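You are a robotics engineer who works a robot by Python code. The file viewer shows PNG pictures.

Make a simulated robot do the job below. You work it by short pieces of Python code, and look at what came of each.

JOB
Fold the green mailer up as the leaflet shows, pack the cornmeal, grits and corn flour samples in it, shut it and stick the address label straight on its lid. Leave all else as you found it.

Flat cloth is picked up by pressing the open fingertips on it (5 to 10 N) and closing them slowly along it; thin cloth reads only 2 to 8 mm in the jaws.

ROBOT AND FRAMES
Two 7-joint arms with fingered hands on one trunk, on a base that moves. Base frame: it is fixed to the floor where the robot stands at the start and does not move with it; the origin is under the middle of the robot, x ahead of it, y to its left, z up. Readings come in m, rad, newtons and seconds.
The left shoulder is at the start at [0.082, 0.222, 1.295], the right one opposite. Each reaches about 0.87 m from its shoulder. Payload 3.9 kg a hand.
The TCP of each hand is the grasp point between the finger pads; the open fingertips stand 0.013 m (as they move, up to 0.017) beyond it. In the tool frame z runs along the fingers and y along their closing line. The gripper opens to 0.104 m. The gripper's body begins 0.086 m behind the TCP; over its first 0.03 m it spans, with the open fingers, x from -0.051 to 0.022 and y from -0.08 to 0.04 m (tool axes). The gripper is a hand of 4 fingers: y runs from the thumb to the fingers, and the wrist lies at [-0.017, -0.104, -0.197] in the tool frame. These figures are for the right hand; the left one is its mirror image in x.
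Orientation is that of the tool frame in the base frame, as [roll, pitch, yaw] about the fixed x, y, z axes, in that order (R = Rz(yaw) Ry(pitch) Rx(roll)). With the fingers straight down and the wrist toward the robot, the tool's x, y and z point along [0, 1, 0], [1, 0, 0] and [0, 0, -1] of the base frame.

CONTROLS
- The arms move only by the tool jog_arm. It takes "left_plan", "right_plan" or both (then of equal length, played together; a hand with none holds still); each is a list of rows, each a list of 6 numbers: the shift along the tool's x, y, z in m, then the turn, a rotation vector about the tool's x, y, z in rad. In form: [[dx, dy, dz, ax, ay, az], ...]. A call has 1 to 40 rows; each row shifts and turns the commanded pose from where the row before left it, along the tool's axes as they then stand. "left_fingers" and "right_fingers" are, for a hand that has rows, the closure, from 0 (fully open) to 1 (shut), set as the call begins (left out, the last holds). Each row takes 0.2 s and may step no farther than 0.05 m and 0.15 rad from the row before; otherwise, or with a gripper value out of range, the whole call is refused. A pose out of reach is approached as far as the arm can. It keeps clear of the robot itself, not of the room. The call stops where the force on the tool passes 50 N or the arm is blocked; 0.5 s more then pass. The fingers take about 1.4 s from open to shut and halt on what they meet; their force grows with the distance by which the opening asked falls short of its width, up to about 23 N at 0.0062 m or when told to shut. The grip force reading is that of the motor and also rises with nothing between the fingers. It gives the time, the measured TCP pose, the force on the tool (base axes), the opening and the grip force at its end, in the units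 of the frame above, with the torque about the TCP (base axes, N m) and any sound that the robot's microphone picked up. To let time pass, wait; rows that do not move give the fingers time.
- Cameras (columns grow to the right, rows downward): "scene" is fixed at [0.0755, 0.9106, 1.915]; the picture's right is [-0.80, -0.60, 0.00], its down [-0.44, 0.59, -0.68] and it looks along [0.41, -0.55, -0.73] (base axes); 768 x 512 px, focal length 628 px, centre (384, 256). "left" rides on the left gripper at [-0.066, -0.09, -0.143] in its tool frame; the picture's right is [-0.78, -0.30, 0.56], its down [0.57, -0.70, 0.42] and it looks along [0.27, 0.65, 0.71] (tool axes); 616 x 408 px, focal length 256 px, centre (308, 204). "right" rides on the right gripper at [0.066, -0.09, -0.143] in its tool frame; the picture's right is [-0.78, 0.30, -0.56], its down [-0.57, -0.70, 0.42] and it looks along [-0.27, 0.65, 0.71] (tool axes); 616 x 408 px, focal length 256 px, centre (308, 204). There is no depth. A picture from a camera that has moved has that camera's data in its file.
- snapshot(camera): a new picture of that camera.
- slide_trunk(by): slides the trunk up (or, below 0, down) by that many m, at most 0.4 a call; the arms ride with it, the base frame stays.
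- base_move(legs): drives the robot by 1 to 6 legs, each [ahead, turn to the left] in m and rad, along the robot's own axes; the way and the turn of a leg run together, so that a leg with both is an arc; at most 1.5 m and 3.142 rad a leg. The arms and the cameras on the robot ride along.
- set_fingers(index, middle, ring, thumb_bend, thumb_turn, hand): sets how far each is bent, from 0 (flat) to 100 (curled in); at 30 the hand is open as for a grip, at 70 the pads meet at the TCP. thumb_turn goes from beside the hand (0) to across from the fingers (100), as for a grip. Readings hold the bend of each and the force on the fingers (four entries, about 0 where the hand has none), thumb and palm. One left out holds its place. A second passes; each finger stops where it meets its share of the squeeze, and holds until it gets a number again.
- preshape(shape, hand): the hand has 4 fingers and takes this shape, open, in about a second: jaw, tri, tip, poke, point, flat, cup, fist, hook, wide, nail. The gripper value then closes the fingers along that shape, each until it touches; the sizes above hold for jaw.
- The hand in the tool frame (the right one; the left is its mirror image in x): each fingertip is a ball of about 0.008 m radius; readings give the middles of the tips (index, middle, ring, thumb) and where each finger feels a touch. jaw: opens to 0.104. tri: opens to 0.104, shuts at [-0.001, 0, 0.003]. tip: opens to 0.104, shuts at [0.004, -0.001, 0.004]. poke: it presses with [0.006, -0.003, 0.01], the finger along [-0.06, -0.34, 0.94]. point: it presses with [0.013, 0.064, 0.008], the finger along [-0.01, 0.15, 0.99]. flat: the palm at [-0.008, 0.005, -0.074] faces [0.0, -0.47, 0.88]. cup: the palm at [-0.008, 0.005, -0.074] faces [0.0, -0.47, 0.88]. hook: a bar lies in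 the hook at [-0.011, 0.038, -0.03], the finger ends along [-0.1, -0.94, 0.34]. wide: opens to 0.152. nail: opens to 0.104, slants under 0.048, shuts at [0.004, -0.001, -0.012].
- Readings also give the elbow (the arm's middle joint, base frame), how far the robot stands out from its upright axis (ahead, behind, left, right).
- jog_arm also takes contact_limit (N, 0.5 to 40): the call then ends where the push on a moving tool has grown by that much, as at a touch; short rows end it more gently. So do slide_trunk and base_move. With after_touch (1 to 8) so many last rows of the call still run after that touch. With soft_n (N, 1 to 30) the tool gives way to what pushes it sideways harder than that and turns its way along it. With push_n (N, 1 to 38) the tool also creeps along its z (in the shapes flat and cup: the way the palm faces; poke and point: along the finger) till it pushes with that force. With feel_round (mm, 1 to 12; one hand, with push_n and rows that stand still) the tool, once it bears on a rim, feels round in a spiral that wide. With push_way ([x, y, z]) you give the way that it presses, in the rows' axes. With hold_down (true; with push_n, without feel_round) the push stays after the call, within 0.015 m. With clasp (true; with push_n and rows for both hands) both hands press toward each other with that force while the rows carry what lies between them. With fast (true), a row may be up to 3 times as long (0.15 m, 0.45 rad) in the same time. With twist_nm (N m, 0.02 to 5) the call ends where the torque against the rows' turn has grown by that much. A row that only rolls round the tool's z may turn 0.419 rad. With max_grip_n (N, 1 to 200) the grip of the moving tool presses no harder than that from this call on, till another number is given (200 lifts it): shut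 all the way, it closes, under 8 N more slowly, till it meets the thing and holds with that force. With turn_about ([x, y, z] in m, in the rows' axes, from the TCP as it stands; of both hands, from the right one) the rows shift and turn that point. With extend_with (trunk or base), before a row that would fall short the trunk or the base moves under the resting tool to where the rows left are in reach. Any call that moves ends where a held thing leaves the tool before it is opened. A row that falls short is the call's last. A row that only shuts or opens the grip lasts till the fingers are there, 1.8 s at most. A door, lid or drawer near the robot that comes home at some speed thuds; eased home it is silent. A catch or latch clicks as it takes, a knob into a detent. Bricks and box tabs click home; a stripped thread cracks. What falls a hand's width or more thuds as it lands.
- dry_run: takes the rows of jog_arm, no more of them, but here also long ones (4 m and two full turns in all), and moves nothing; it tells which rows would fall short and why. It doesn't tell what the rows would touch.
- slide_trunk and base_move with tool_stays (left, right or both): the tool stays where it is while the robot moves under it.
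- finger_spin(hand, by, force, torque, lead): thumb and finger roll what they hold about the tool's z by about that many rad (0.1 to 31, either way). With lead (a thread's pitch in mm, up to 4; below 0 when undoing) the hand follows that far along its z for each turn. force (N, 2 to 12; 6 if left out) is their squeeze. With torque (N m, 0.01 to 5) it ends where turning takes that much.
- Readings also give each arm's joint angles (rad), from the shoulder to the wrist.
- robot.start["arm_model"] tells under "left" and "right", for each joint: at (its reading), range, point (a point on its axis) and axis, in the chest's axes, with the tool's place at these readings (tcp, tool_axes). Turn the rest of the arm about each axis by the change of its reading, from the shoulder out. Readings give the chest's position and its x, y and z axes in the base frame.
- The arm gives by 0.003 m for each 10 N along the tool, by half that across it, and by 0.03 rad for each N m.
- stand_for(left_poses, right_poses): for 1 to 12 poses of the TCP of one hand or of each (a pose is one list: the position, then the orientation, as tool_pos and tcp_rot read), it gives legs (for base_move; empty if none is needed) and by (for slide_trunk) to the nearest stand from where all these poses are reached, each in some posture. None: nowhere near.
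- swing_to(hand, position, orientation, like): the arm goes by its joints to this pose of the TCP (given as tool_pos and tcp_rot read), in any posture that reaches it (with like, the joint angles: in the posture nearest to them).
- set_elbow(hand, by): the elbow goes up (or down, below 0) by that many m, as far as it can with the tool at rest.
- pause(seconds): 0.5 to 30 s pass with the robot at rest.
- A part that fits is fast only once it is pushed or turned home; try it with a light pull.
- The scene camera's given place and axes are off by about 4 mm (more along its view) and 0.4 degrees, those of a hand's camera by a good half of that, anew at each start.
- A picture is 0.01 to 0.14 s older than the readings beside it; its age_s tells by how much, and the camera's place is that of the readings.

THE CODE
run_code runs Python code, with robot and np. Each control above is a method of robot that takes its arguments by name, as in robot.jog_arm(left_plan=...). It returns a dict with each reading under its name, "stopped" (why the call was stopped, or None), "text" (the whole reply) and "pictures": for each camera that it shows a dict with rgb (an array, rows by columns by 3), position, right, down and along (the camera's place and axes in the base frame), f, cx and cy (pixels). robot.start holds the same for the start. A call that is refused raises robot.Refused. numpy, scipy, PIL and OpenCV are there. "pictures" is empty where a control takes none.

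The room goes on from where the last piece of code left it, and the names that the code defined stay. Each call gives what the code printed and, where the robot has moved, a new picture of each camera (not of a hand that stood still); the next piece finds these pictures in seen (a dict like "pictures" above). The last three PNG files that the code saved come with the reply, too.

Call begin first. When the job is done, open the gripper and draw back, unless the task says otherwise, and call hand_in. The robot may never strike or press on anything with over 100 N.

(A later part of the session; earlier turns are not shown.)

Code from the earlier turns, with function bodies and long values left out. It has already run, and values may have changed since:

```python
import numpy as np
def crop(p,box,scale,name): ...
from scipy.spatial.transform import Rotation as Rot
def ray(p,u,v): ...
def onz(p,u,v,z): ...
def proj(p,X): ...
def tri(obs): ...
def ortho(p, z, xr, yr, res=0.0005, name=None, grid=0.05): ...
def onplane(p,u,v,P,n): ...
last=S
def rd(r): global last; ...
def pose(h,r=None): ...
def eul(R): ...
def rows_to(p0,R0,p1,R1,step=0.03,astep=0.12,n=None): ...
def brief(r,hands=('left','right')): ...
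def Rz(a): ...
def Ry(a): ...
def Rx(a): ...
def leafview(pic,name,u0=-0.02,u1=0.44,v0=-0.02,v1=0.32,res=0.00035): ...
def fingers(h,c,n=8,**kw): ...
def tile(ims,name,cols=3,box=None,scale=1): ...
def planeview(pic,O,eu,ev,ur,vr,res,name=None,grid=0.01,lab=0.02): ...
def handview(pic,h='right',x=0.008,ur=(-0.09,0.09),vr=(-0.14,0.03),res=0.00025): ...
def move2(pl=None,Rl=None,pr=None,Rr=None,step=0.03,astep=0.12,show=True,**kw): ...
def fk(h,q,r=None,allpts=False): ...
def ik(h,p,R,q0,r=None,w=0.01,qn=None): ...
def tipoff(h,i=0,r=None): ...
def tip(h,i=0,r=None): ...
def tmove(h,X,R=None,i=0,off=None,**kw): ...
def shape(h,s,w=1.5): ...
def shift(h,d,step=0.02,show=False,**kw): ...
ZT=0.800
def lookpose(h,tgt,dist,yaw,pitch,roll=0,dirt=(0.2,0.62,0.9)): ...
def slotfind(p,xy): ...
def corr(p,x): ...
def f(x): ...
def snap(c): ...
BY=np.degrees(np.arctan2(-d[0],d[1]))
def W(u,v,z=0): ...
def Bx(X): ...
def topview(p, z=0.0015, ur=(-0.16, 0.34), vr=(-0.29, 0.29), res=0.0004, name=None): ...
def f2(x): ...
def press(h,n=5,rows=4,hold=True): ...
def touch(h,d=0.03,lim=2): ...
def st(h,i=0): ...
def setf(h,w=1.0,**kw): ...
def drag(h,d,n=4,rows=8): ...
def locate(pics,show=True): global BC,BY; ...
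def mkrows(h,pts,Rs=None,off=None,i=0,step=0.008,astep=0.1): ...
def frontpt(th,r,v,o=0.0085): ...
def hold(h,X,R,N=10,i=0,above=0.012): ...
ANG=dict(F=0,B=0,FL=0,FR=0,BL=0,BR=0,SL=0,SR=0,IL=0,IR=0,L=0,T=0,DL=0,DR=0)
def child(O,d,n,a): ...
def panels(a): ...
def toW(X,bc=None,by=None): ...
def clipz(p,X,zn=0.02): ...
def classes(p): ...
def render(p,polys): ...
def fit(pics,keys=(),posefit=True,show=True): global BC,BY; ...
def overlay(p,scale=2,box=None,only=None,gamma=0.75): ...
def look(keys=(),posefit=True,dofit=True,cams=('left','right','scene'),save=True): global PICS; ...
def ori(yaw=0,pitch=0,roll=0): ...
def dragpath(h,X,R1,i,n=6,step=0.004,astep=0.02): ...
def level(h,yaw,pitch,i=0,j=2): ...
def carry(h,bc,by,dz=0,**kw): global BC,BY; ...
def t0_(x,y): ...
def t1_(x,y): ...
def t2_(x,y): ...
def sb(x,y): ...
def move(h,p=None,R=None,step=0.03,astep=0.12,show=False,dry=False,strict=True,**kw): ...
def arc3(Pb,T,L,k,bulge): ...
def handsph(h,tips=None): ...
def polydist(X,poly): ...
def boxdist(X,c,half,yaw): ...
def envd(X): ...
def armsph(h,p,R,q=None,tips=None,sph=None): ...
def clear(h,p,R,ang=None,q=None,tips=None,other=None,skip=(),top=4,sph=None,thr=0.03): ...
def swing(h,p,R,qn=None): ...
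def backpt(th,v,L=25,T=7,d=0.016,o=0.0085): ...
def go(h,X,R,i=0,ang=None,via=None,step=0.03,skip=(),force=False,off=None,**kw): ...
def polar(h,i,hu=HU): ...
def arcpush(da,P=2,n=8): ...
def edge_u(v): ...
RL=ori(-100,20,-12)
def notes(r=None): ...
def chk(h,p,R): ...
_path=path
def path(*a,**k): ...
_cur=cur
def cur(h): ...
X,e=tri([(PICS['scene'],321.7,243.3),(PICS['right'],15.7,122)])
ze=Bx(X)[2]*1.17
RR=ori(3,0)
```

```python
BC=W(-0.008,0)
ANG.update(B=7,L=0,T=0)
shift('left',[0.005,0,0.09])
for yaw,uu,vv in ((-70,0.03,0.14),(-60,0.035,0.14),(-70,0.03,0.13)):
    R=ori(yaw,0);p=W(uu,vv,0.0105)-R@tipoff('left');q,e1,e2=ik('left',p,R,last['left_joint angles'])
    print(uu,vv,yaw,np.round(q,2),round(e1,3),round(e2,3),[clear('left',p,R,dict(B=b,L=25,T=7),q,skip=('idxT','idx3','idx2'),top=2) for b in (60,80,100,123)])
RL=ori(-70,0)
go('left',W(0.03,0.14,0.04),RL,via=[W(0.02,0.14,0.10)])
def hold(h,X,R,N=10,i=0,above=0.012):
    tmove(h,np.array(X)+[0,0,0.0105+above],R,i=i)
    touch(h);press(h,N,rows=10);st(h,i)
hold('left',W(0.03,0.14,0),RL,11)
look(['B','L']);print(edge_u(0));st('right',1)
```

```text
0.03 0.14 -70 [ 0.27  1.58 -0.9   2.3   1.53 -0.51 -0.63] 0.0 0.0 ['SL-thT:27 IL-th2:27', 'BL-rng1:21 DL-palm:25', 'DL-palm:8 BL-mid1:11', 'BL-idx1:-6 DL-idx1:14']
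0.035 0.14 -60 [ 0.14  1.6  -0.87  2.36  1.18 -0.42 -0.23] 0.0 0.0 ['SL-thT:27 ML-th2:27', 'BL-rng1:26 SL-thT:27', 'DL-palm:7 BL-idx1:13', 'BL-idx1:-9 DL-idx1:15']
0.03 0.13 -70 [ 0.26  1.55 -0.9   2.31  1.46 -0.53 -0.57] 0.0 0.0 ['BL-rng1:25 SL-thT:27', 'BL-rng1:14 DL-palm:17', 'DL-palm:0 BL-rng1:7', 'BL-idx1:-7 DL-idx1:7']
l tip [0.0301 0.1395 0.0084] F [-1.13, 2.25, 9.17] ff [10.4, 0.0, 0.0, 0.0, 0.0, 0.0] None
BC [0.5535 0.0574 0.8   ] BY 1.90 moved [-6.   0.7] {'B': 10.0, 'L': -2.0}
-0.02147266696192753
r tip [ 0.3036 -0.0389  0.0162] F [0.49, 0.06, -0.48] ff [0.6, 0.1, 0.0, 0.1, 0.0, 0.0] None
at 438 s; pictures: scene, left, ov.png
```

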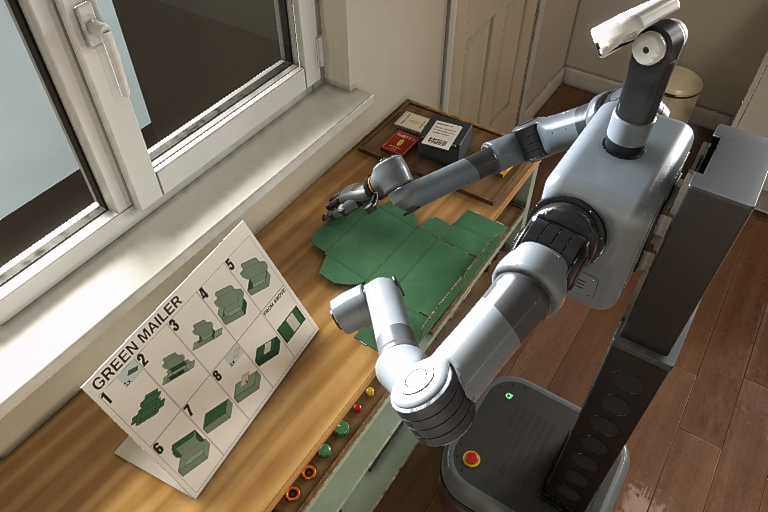

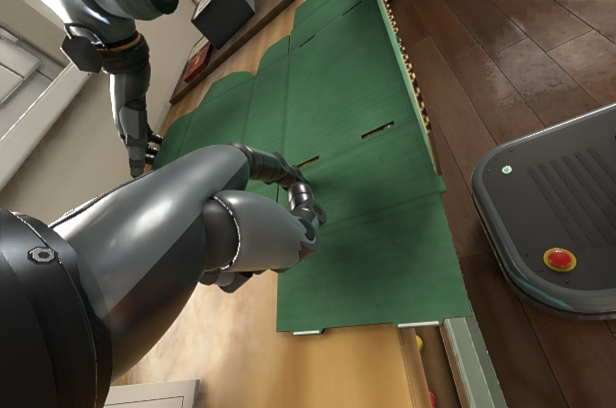

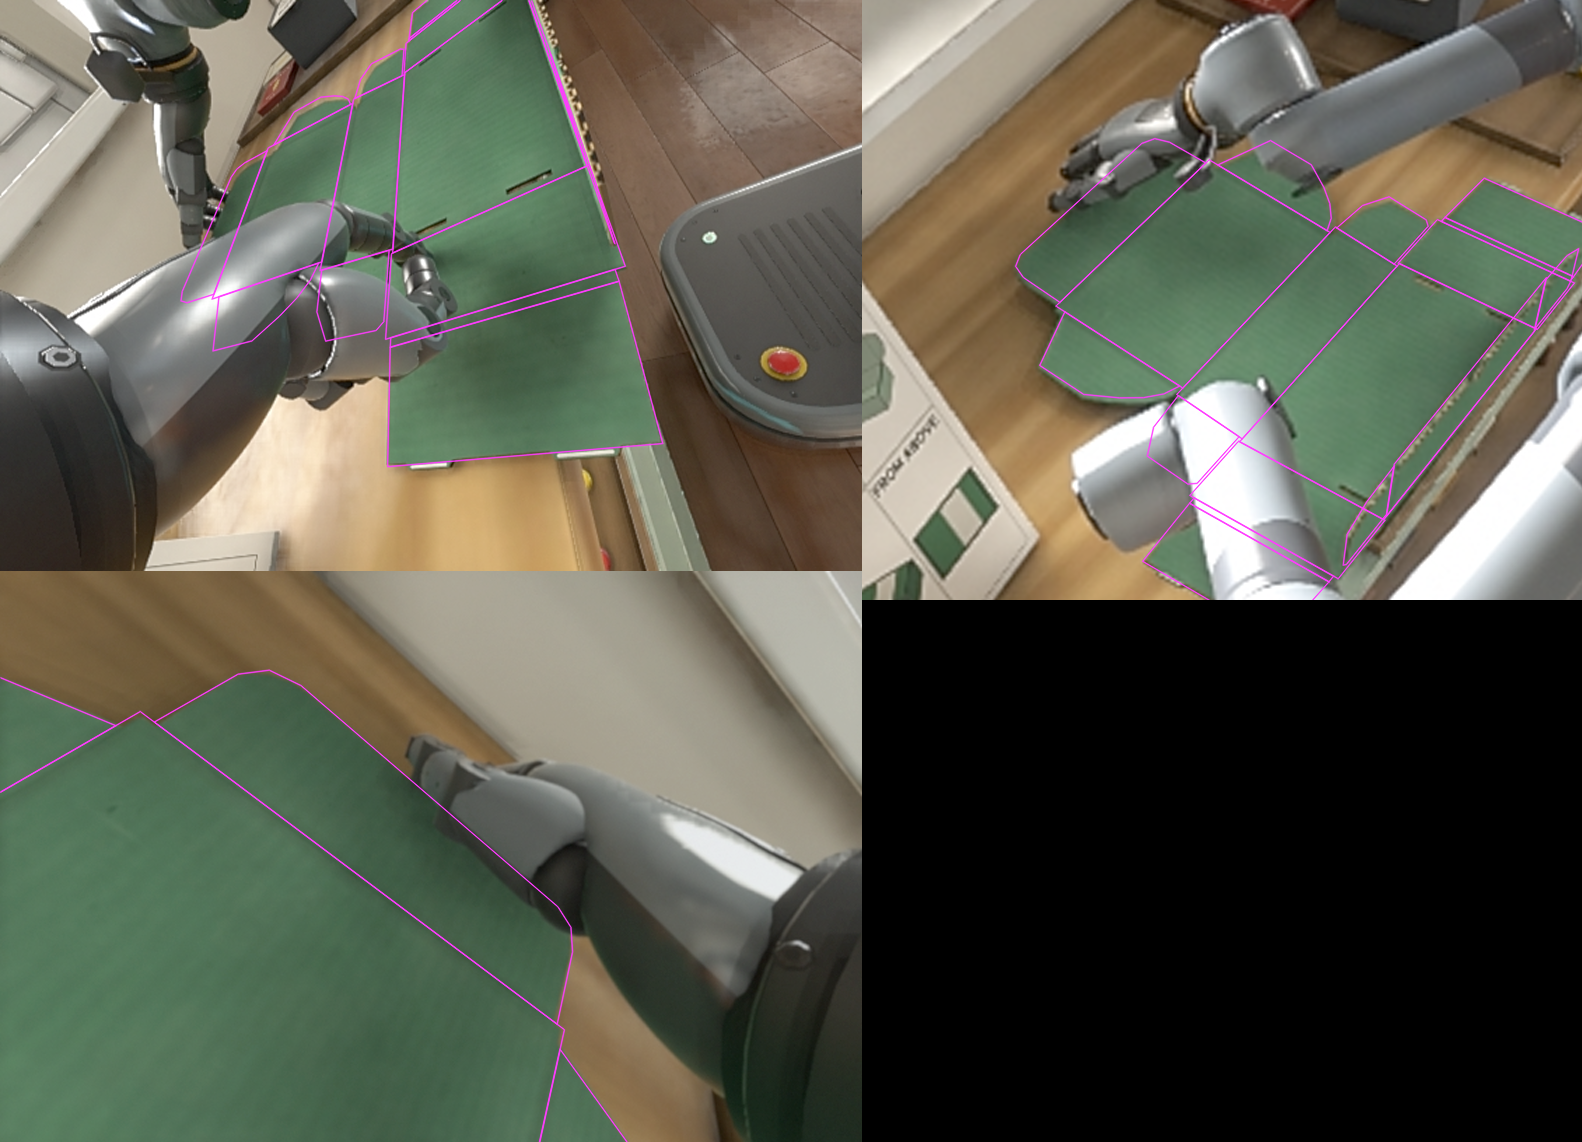

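```python
t=Bx(tip('right',0));print(t)
RR=ori(0,0)
path('right',[W(0.295,t[1]+0.02,t[2]),W(0.295,0.06,t[2])],RR,i=0,step=0.01,tail=2);st('right',0)
look(['B'],save=False)
for th,L,d in ((12,8,0.012),(20,17,0.013),(30,24,0.014),(42,25,0.015)):
    path('right',[backpt(th,0.06,L,L*0.28,d)],RR,i=0,step=0.008,tail=2);st('right',0);st('left')
ANG.update(B=42,L=25,T=7);look(['B','L','T'])
```

```text
[ 0.29881198 -0.01809488  0.02125705]
r tip [0.2961 0.0588 0.0217] F [1.41, -0.3, -0.39] ff [0.1, 0.0, 0.7, 0.0, 0.1, 0.0] None
BC [0.5535 0.0579 0.8   ] BY 1.90 moved [0.  0.5] {'B': 10.0}
r tip [0.287  0.0594 0.0643] F [0.31, -0.49, -0.32] ff [0.0, 0.0, 0.7, 0.0, 0.1, 0.0] None
l tip [0.0358 0.1381 0.0085] F [-0.88, 1.58, 10.17] ff [10.2, 0.0, 0.0, 0.1, 0.0, 0.0] None
r tip [0.26   0.0614 0.1203] F [-0.09, -0.6, -1.44] ff [0.7, 0.1, 0.7, 0.1, 0.1, 0.0] None
l tip [0.0357 0.1379 0.0085] F [-0.42, 1.18, 10.18] ff [10.2, 0.0, 0.0, 0.1, 0.1, 0.1] None
r tip [0.2181 0.0612 0.1629] F [0.35, -0.12, -1.48] ff [0.4, 0.1, 0.7, 0.0, 0.0, 0.0] None
l tip [0.0353 0.1379 0.007 ] F [-0.97, 0.73, 9.84] ff [10.2, 0.0, 0.0, 0.0, 0.0, 0.0] None
r tip [0.1789 0.0594 0.1943] F [1.29, 0.16, -0.94] ff [0.0, 0.1, 1.3, 0.0, 0.0, 0.0] None
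l tip [0.0352 0.1378 0.0069] F [-0.21, 0.93, 11.98] ff [11.6, 0.0, 0.0, 0.0, 0.1, 0.1] None
BC [0.5515 0.0579 0.8   ] BY 1.10 moved [-2.   0.1] {'B': 47.0, 'L': 20.0, 'T': 0.0}
at 449 s; pictures: scene, right, ov.png
```

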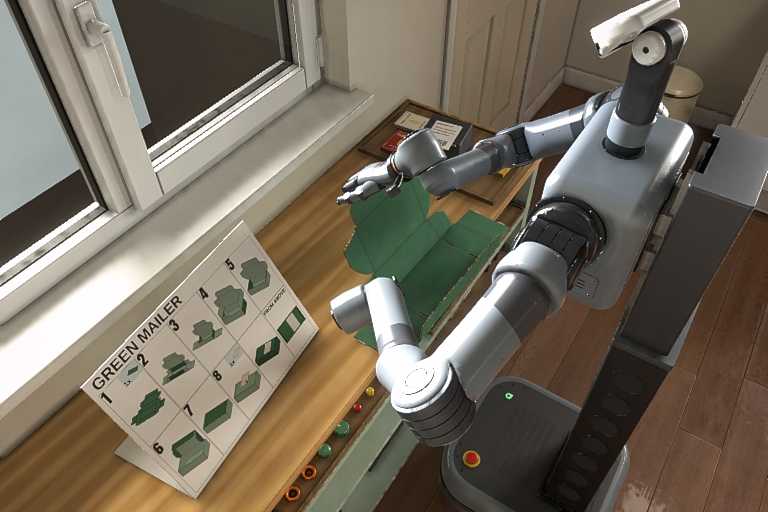

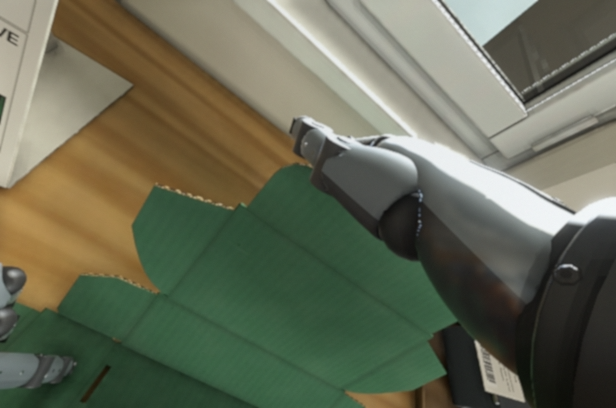

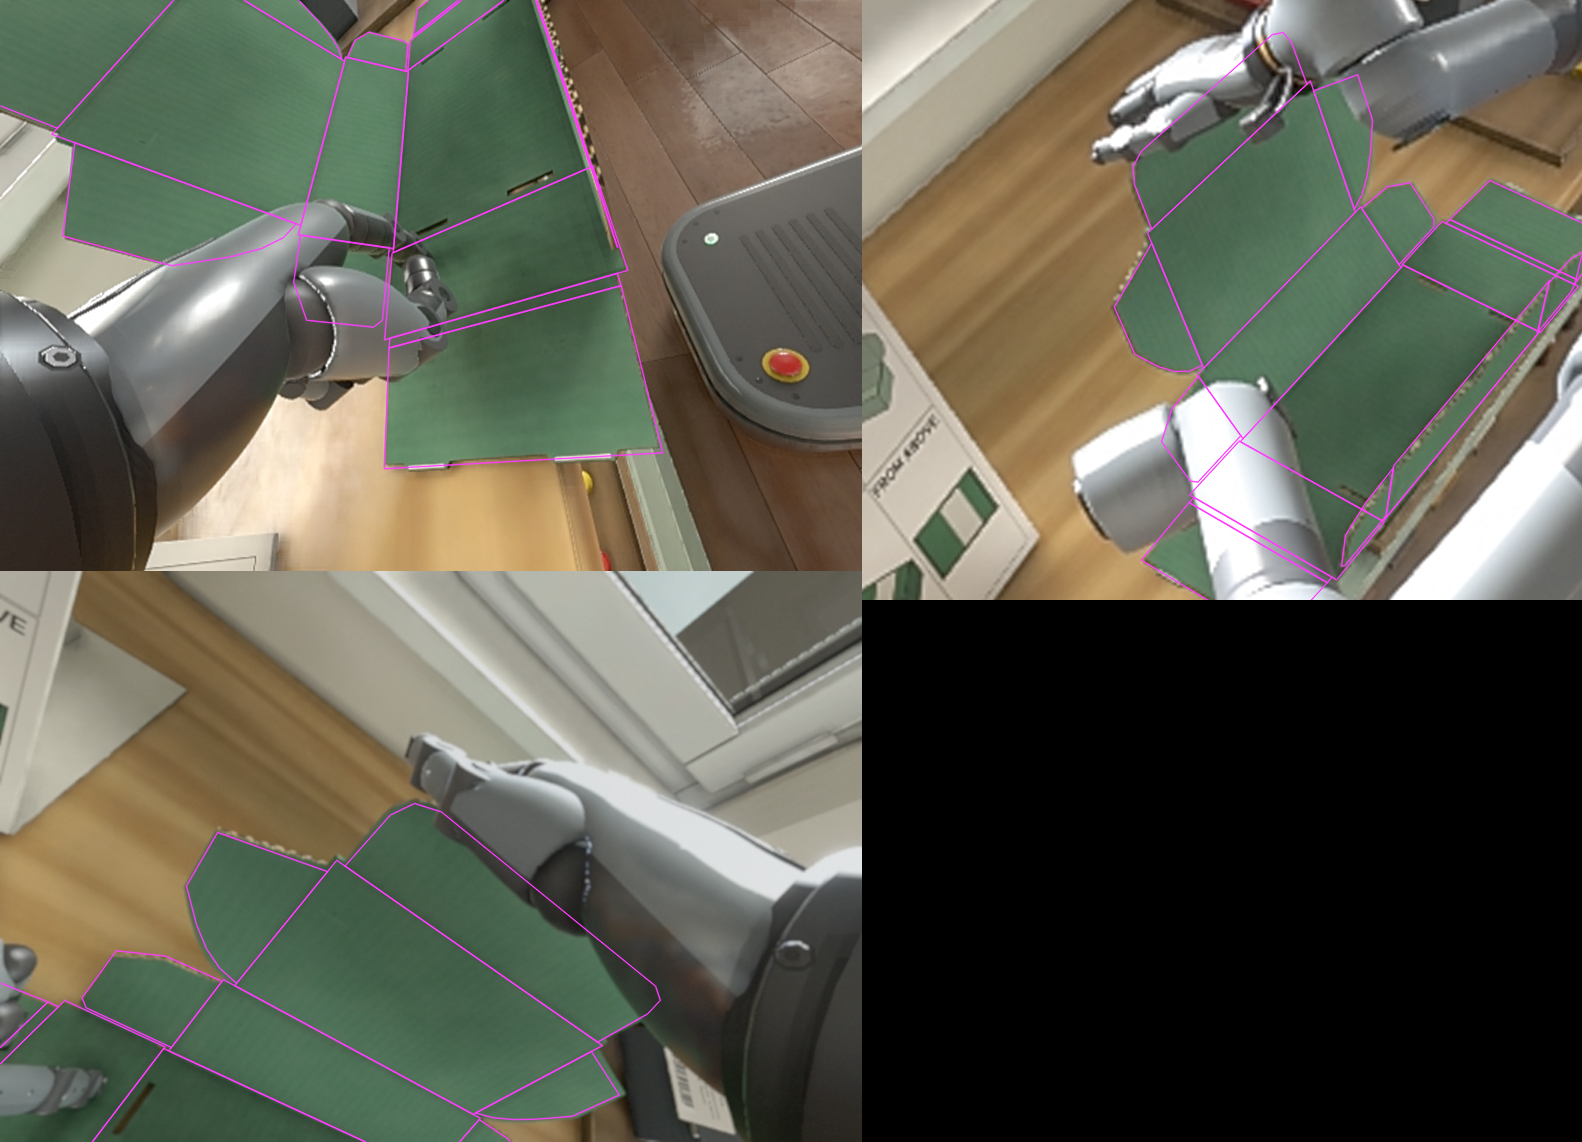

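```python
q=np.array(last['right_joint angles']);print(q)
for th,yaw,pi in ((56,8,0),(68,15,0),(80,25,0)):
    R=ori(yaw,pi);p=backpt(th,0.06,21,3,0.016)-R@tipoff('right',0);q,e1,e2=ik('right',p,R,q)
    print(th,np.round(q,2),round(e1,3),round(e2,3),clear('right',p,R,dict(B=th,L=21,T=3),q,other=cur('left')))
for th,yaw in ((56,0),(66,0)):
    path('right',[backpt(th,0.06,21,3,0.016)],ori(yaw,0),i=0,step=0.008,tail=2);st('right',0);st('left')
ANG.update(B=68,L=21,T=3);look(['B','L','T'],save=False)
path('right',[backpt(th,0.06,L,0,0.012) for th,L in ((55,12),(45,4),(36,0),(30,0))],i=0,step=0.012,tail=2);st('right',0)
ANG.update(B=38,L=0,T=0);look(['B','L','T'])
```

```text
[ 0.82   0.278 -1.019  1.965  0.248 -1.869  1.328]
56 [ 0.79  0.32 -1.02  2.13  0.27 -1.9   1.26] 0.0 0.0 T-idxT:-1 L-midT:28
68 [ 0.76  0.35 -1.04  2.28  0.29 -1.93  1.22] 0.0 0.0 T-idxT:-1 L-midT:28
80 [ 0.72  0.4  -1.08  2.42  0.31 -1.91  1.14] 0.0 0.0 T-idxT:0 L-midT:27
r tip [0.1431 0.0598 0.2127] F [0.88, 0.4, -0.5] ff [0.1, 0.0, 0.9, 0.0, 0.0, 0.0] None
l tip [0.0353 0.1383 0.0068] F [-0.74, 0.57, 11.46] ff [11.4, 0.0, 0.0, 0.0, 0.1, 0.0] None
r tip [0.1054 0.0589 0.2219] F [0.58, -0.24, -0.48] ff [0.0, 0.1, 1.1, 0.0, 0.0, 0.0] None
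l tip [0.0352 0.1381 0.0084] F [0.21, 0.14, 10.5] ff [11.7, 0.1, 0.1, 0.1, 0.1, 0.0] None
BC [0.5515 0.0569 0.8   ] BY 0.90 moved [-0. -1.] {'B': 68.0, 'L': 20.0, 'T': -2.0}
r tip [0.2687 0.0619 0.1091] F [1.75, 1.31, 1.33] ff [0.1, 0.0, 0.0, 0.0, 1.9, 0.1] None
BC [0.5525 0.0564 0.8   ] BY 0.90 moved [ 1.  -0.5] {'B': 38.0, 'L': -6.0, 'T': 29.0}
at 457 s; pictures: scene, right, left, ov.png
```

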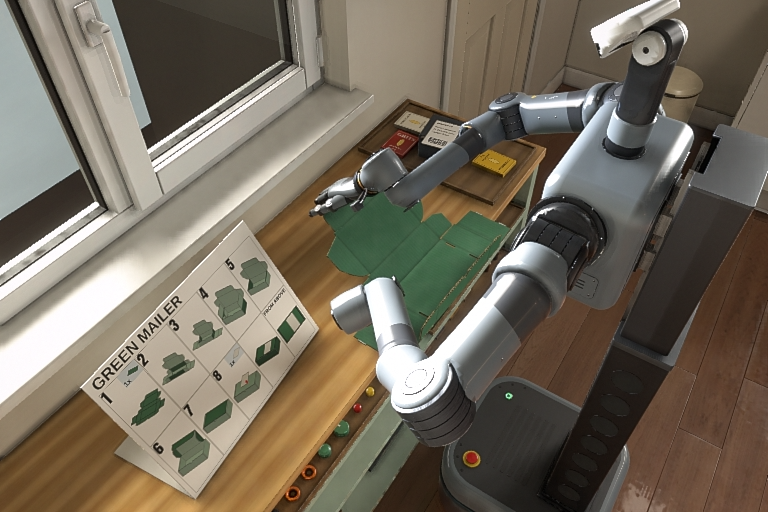

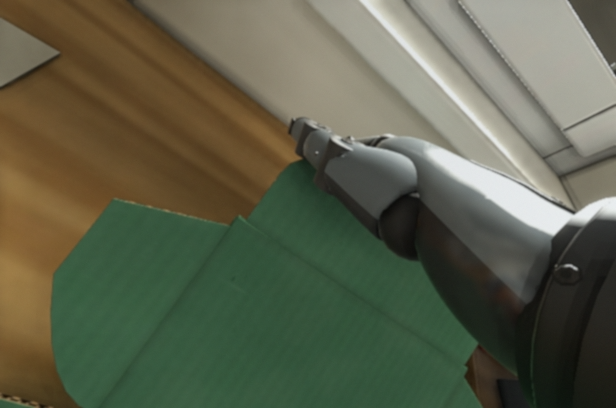

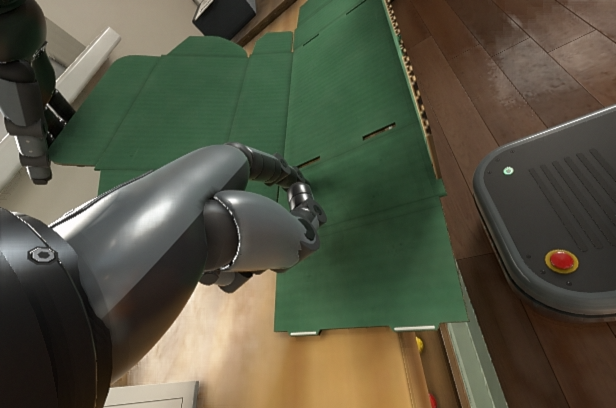

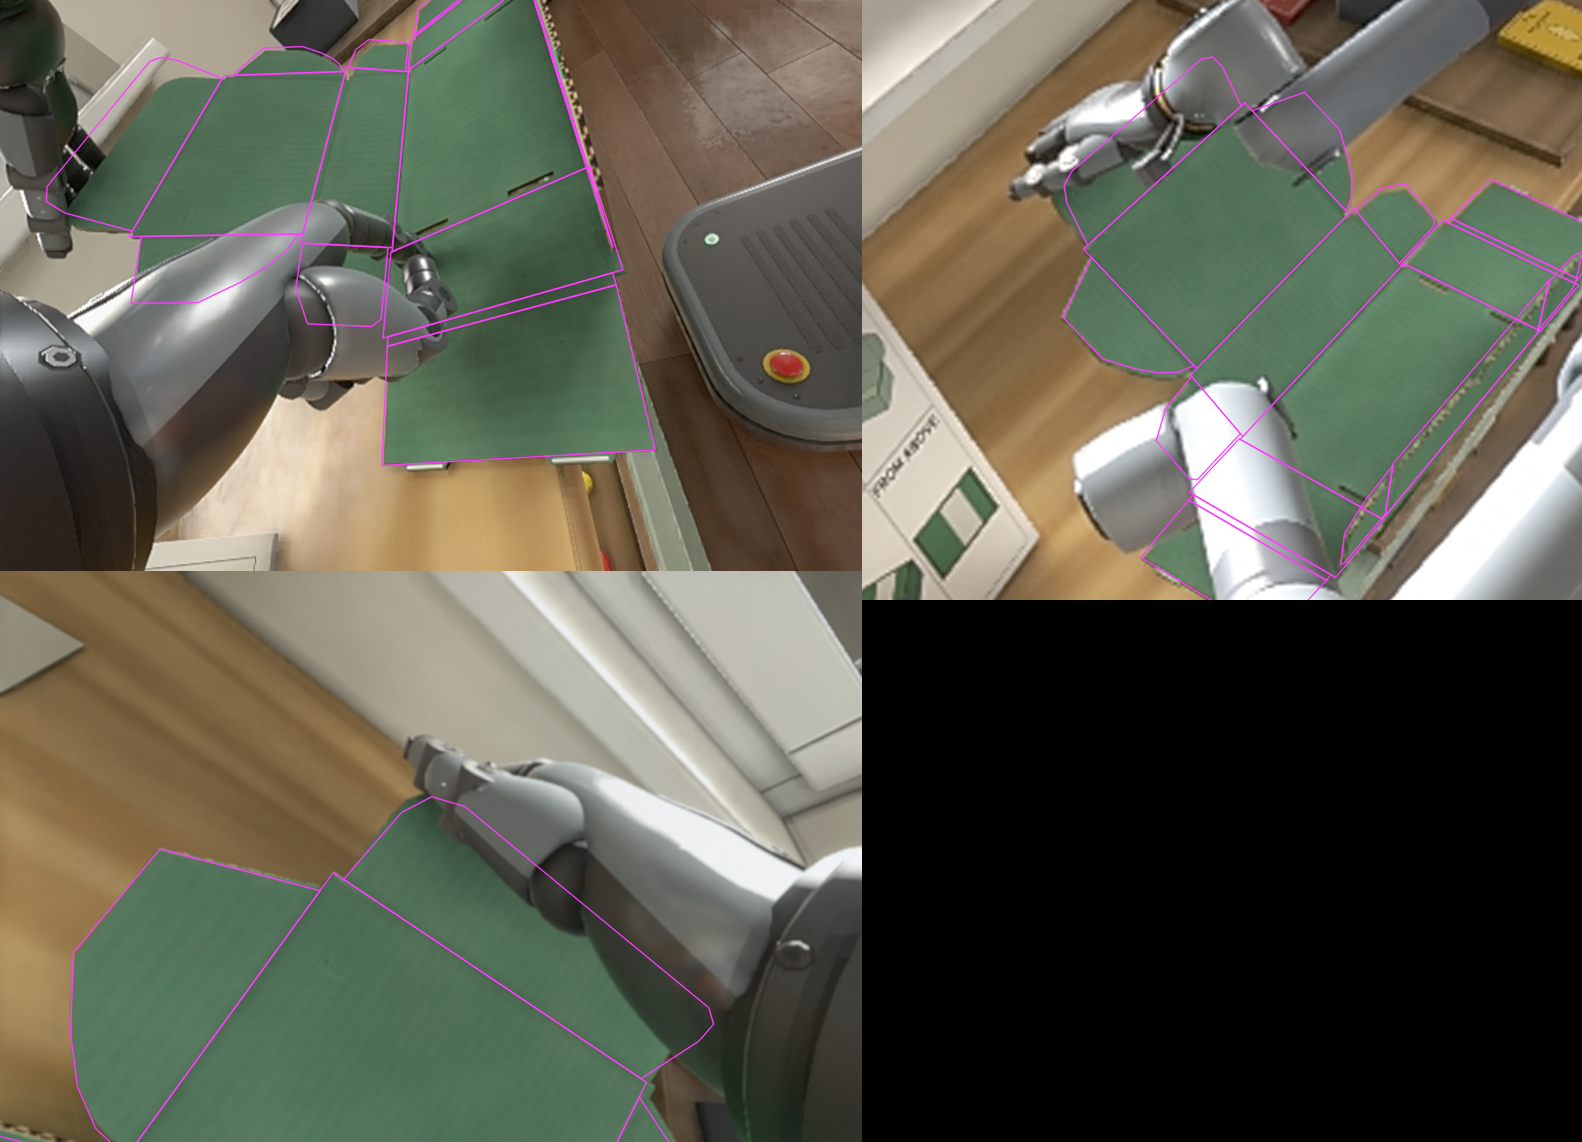

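```python
path('right',[backpt(36,0.06,0,0,0.005),backpt(37,0.06,0,0,-0.03)],i=0,step=0.008,tail=2);st('right',0)
path('right',[W(0.27,0.03,0.21)],i=0,step=0.015,tail=2);st('right',0)
ANG.update(B=40,L=0,T=0);look(['B','L'])
```

```text
r tip [0.2885 0.0586 0.159 ] F [0.31, 0.09, -0.39] ff [0.0, 0.0, 0.0, 0.0, 0.0, 0.1] None
r tip [0.268  0.0303 0.2103] F [-0.24, -0.28, -0.07] ff [0.0, 0.1, 0.1, 0.1, 0.0, 0.1] None
BC [0.5515 0.0584 0.8   ] BY 0.90 moved [-1.  2.] {'B': 36.0, 'L': 1.0}
at 461 s; pictures: scene, right, left, ov.png
```

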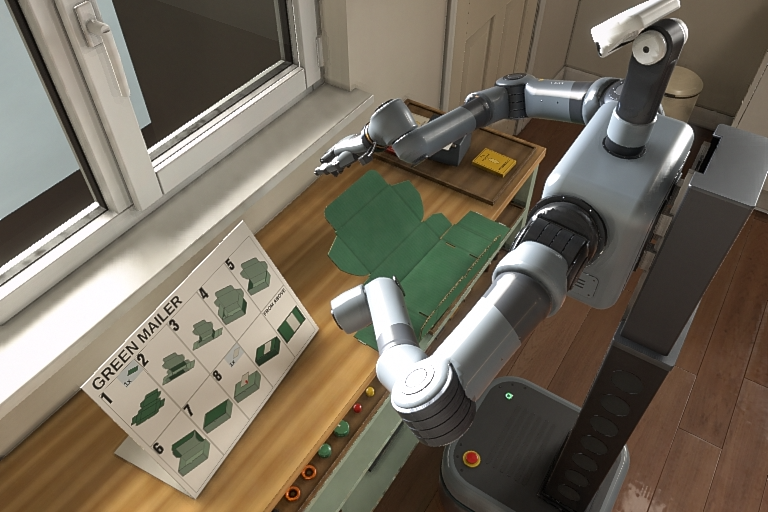

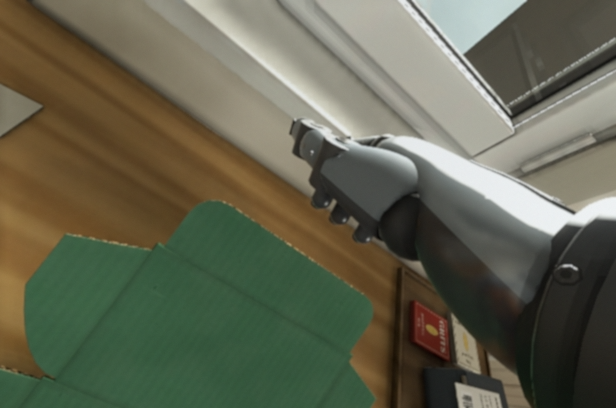

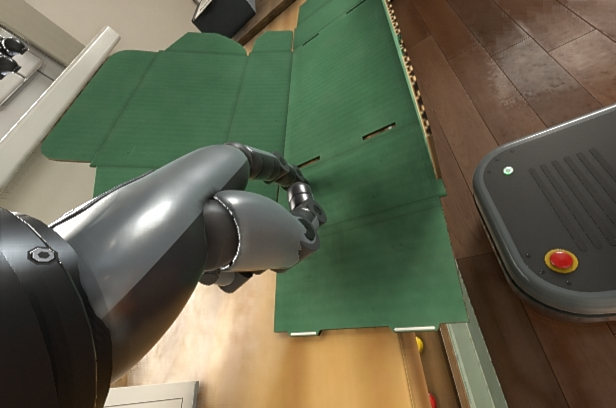

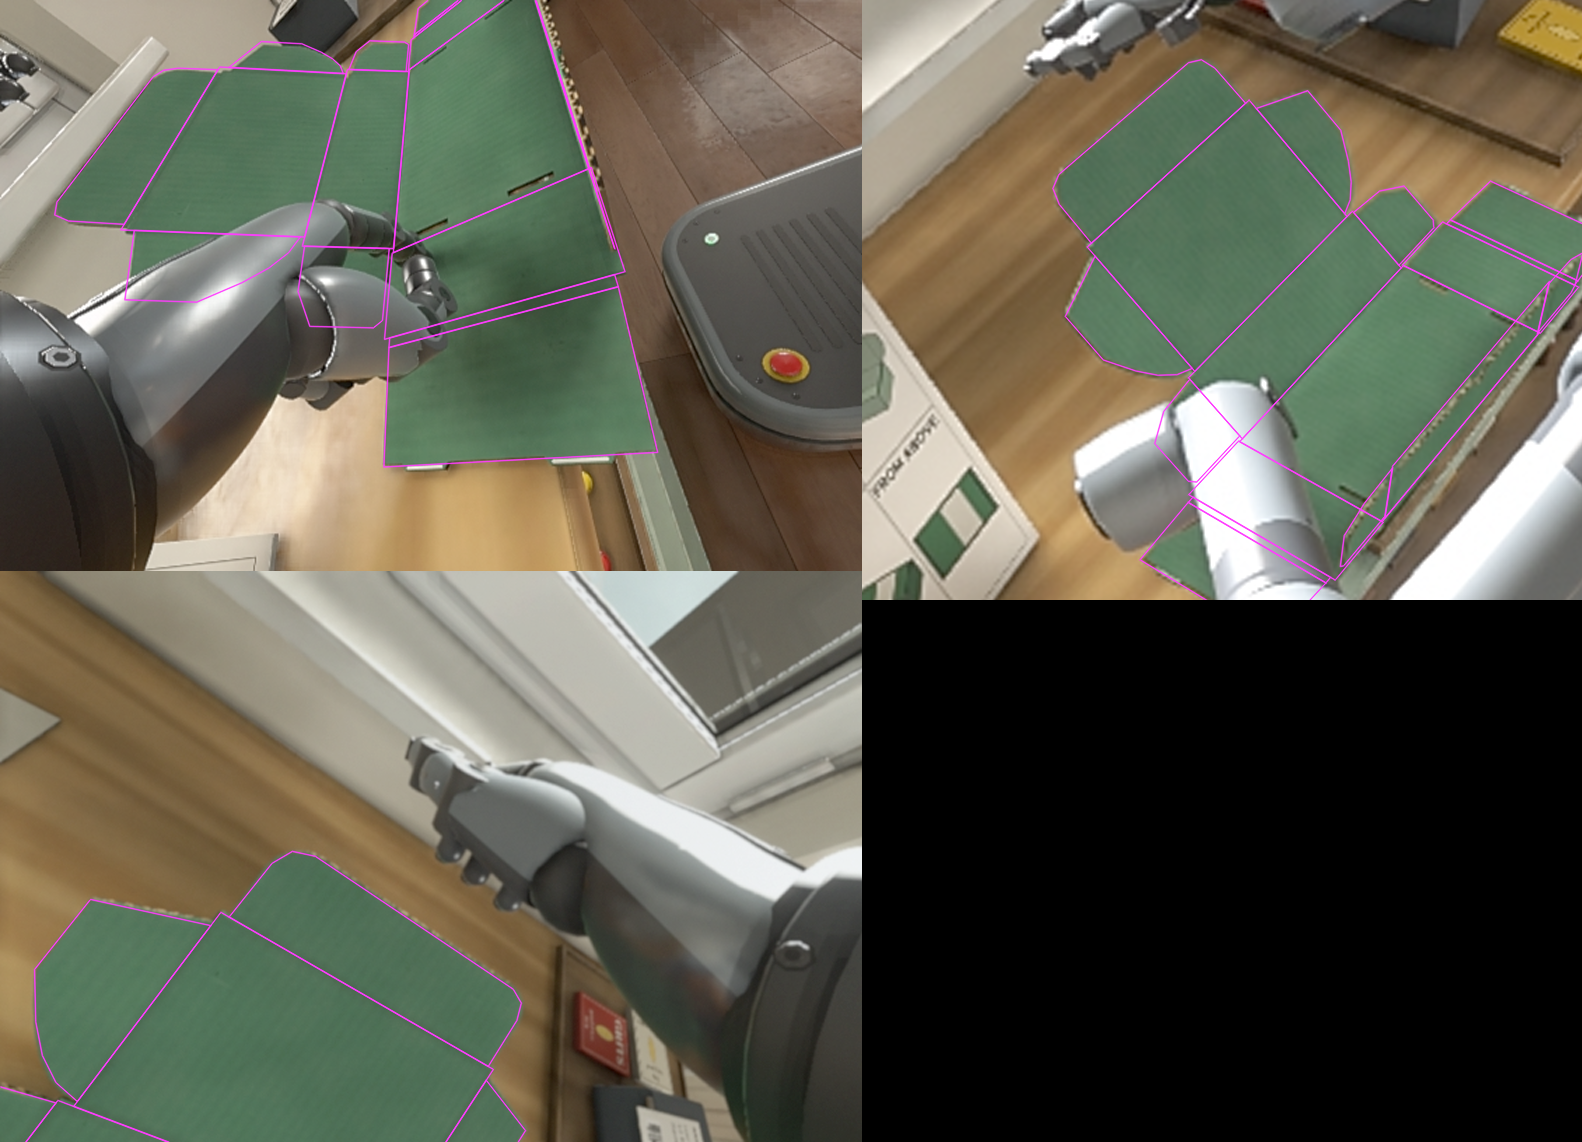

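```python
sav=(BC.copy(),BY)
def hyp(bx,z): 
    r=dict(last);c=np.array(last['chest position']);r['chest position']=[bx,c[1]+(bx-c[0])*0.06,z];return r
for cx,bx,cz in ((0.63,0.15,1.21),(0.63,0.13,1.25),(0.63,0.15,1.29),(0.64,0.16,1.25)):
    BC=np.array([cx,0.055,ZT]);BY=3.5;r=hyp(bx,cz);q=np.array(last['right_joint angles']);print(cx,bx,cz)
    for th,L,yaw,pi in ((36,0,10,0),(60,20,10,0),(90,20,25,0),(110,20,35,10),(125,20,45,20)):
        R=ori(yaw,pi);p=backpt(th,0.06,L,0,0.016)-R@tipoff('right',0);q,e1,e2=ik('right',p,R,q,r)
        print('  ',th,np.round(q,2),round(e1,3),round(e2,3))
BC,BY=sav
```

```text
0.63 0.15 1.21
   36 [ 1.18  0.3  -1.19  1.16  0.67 -1.09  1.03] 0.0 0.0
   60 [ 1.13  0.52 -1.1   1.81  0.64 -1.48  1.23] 0.0 0.0
   90 [ 1.02  0.67 -1.11  2.23  0.64 -1.51  1.18] 0.0 0.0
   110 [ 0.99  0.68 -1.13  2.33  0.81 -1.56  1.09] 0.0 0.0
   125 [ 1.    0.64 -1.17  2.31  0.95 -1.59  0.95] 0.0 0.0
0.63 0.13 1.25
   36 [ 1.19  0.2  -1.24  0.93  0.69 -0.95  0.99] 0.0 0.0
   60 [ 1.1   0.49 -1.15  1.7   0.59 -1.38  1.22] 0.0 0.0
   90 [ 0.99  0.67 -1.18  2.14  0.58 -1.4   1.16] 0.0 0.0
   110 [ 0.97  0.69 -1.21  2.24  0.74 -1.45  1.05] 0.0 0.0
   125 [ 0.98  0.65 -1.25  2.22  0.89 -1.48  0.91] 0.0 0.0
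0.63 0.15 1.29
   36 [ 1.12  0.21 -1.29  0.97  0.61 -0.91  1.07] 0.0 0.0
   60 [ 1.03  0.49 -1.21  1.73  0.51 -1.35  1.27] 0.0 0.0
   90 [ 0.93  0.67 -1.27  2.15  0.46 -1.36  1.21] 0.0 0.0
   110 [ 0.92  0.69 -1.31  2.25  0.62 -1.4   1.1 ] 0.0 0.0
   125 [ 0.93  0.64 -1.36  2.22  0.78 -1.42  0.95] 0.0 0.0
0.64 0.16 1.25
   36 [ 1.15  0.26 -1.24  1.08  0.64 -1.    1.05] 0.0 0.0
   60 [ 1.07  0.51 -1.16  1.78  0.57 -1.42  1.25] 0.0 0.0
   90 [ 0.97  0.68 -1.19  2.2   0.55 -1.43  1.19] 0.0 0.0
   110 [ 0.95  0.69 -1.22  2.3   0.71 -1.48  1.09] 0.0 0.0
   125 [ 0.96  0.65 -1.27  2.27  0.86 -1.5   0.95] 0.0 0.0
at 461 s; pictures: none, as the robot has not moved
```

```python
shift('left',[0,0,0.12])
go('right',W(0.15,-0.22,0.22),ori(40,0),i=0,via=[W(0.25,-0.12,0.24)])
shape('right','point',1.0)
r=rd(robot.slide_trunk(by=0.06));notes()
r=rd(robot.base_move(legs=[[-0.06,0]]));notes();print(r['robot x, y, heading'],r['chest position'])
look(['B'],save=False)
RL=ori(-75,25);RR=ori(75,25)
go('left',W(-0.09,0.095,0.045),RL,via=[W(-0.09,0.11,0.13)])
go('right',W(-0.09,-0.095,0.045),RR,via=[W(-0.09,-0.12,0.14)])
def path2(ptsL,ptsR,RLs=None,RRs=None,iL=0,iR=0,step=0.008,tail=2,**kw):
    # equal number of waypoints; each leg gets the same number of rows for both hands
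    st_={h:list(pose(h)) for h in ('left','right')};off={'left':tipoff('left',iL),'right':tipoff('right',iR)};rows={'left':[],'right':[]}
    for k in range(len(ptsL)):
        tg={'left':(ptsL[k],RLs),'right':(ptsR[k],RRs)};n=1;leg={}
        for h in tg:
            p,R=st_[h];X,Rs=tg[h];R1=R if Rs is None else (Rs if isinstance(Rs,np.ndarray) and Rs.ndim==2 else Rs[k])
            X0=p+R@off[h];rv=Rot.from_matrix(R.T@R1).as_rotvec();leg[h]=(X0,X,rv)
            n=max(n,int(np.ceil(max(np.linalg.norm(X-X0)/step,np.linalg.norm(rv)/0.1)-1e-6)))
        for h in tg:
            p,R=st_[h];X0,X,rv=leg[h];dR=Rot.from_rotvec(rv/n).as_matrix()
            for j in range(n):
                Rn=R@dR;pn=X0+(X-X0)*(j+1)/n-Rn@off[h];rows[h].append(list(R.T@(pn-p))+list(rv/n));p,R=pn,Rn
            st_[h]=[p,R]
    for h in rows: rows[h]+=[[0]*6]*tail
    for k in range(0,len(rows['left']),40):
        r=rd(robot.jog_arm(left_plan=rows['left'][k:k+40],right_plan=rows['right'][k:k+40],**kw));notes()
        if r['stopped']: break
    return r
def Wt(bc,by,u,v,z): return np.array(bc)+Rz(by)@np.array([u,v,z])
tb=[0.63,0.06,ZT]
path2([W(-0.075,0.095,0.045),Wt(tb,3.5,-0.075,0.095,0.045)],[W(-0.075,-0.095,0.045),Wt(tb,3.5,-0.075,-0.095,0.045)])
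BC=np.array(tb);BY=3.5
path2([W(-0.09,0.095,0.045),W(-0.09,0.11,0.12)],[W(-0.09,-0.095,0.045),W(-0.09,-0.11,0.12)],step=0.02)
look(['B'])
```

```text
[0.147, 0.005, 0.062] [0.1474, 0.0043, 1.2642]
BC [0.5515 0.0579 0.8   ] BY 0.90 moved [-0.  -0.5] {'B': 35.0}
  warn s=0.33  0.004 0.019
Traceback (most recent call last):
  File "code55", line 9, in <module>
    go('left',W(-0.09,0.095,0.045),RL,via=[W(-0.09,0.11,0.13)])
    ~~^^^^^^^^^^^^^^^^^^^^^^^^^^^^^^^^^^^^^^^^^^^^^^^^^^^^^^^^^
  File "code41", line 15, in go
    if not force: raise RuntimeError('not clear')
                  ^^^^^^^^^^^^^^^^^^^^^^^^^^^^^^^
RuntimeError: not clear
at 472 s; pictures: scene, right, left
```

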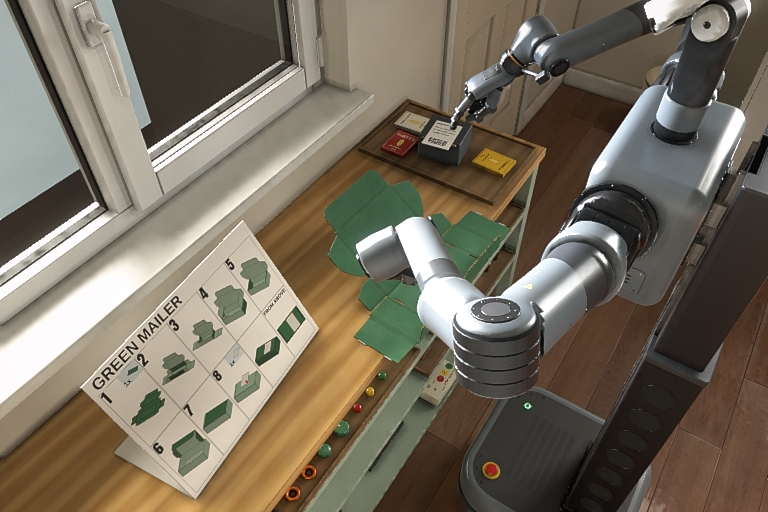

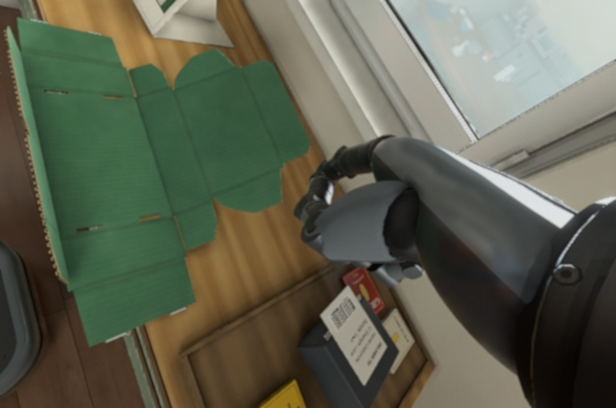

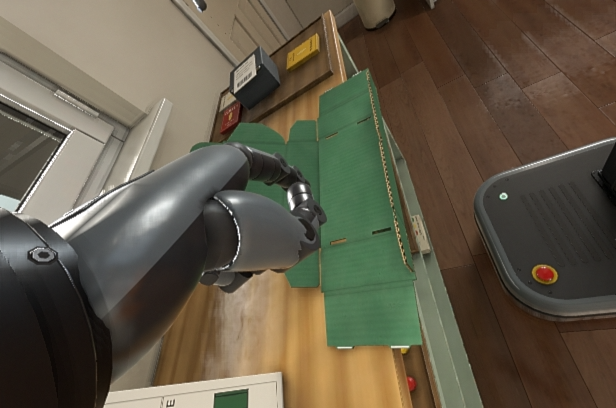

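```python
r=rd(robot.base_move(legs=[[-0.07,0]]));notes();print(r['robot x, y, heading'],r['chest position'])
go('left',W(-0.09,0.095,0.045),RL,via=[W(-0.05,0.11,0.13),W(-0.09,0.10,0.10)])
go('right',W(-0.09,-0.095,0.045),RR,via=[W(-0.05,-0.12,0.16),W(-0.09,-0.10,0.10)])
def path2(ptsL,ptsR,RLs=None,RRs=None,iL=0,iR=0,step=0.008,tail=2,**kw):
    # equal number of waypoints; each leg gets the same number of rows for both hands
    st_={h:list(pose(h)) for h in ('left','right')};off={'left':tipoff('left',iL),'right':tipoff('right',iR)};rows={'left':[],'right':[]}
    for k in range(len(ptsL)):
        tg={'left':(ptsL[k],RLs),'right':(ptsR[k],RRs)};n=1;leg={}
        for h in tg:
            p,R=st_[h];X,Rs=tg[h];R1=R if Rs is None else (Rs if isinstance(Rs,np.ndarray) and Rs.ndim==2 else Rs[k])
            X0=p+R@off[h];rv=Rot.from_matrix(R.T@R1).as_rotvec();leg[h]=(X0,X,rv)
            n=max(n,int(np.ceil(max(np.linalg.norm(X-X0)/step,np.linalg.norm(rv)/0.1)-1e-6)))
        for h in tg:
            p,R=st_[h];X0,X,rv=leg[h];dR=Rot.from_rotvec(rv/n).as_matrix()
            for j in range(n):
                Rn=R@dR;pn=X0+(X-X0)*(j+1)/n-Rn@off[h];rows[h].append(list(R.T@(pn-p))+list(rv/n));p,R=pn,Rn
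            st_[h]=[p,R]
    for h in rows: rows[h]+=[[0]*6]*tail
    for k in range(0,len(rows['left']),40):
        r=rd(robot.jog_arm(left_plan=rows['left'][k:k+40],right_plan=rows['right'][k:k+40],**kw));notes()
        if r['stopped']: break
    return r
def Wt(bc,by,u,v,z): return np.array(bc)+Rz(by)@np.array([u,v,z])
tb=[0.63,0.06,ZT]
path2([W(-0.075,0.095,0.045),Wt(tb,3.5,-0.075,0.095,0.045)],[W(-0.075,-0.095,0.045),Wt(tb,3.5,-0.075,-0.095,0.045)])
BC=np.array(tb);BY=3.5
path2([W(-0.09,0.095,0.045),W(-0.09,0.11,0.12)],[W(-0.09,-0.095,0.045),W(-0.09,-0.11,0.12)],step=0.02)
look(['B'])
```

```text
[0.0756, 0.0021, 0.065] [0.0768, -0.0001, 1.2645]
BC [0.632  0.0595 0.8   ] BY 2.90 moved [ 2.  -0.6] {'B': 37.0}
at 486 s; pictures: scene, right, left, ov.png
```

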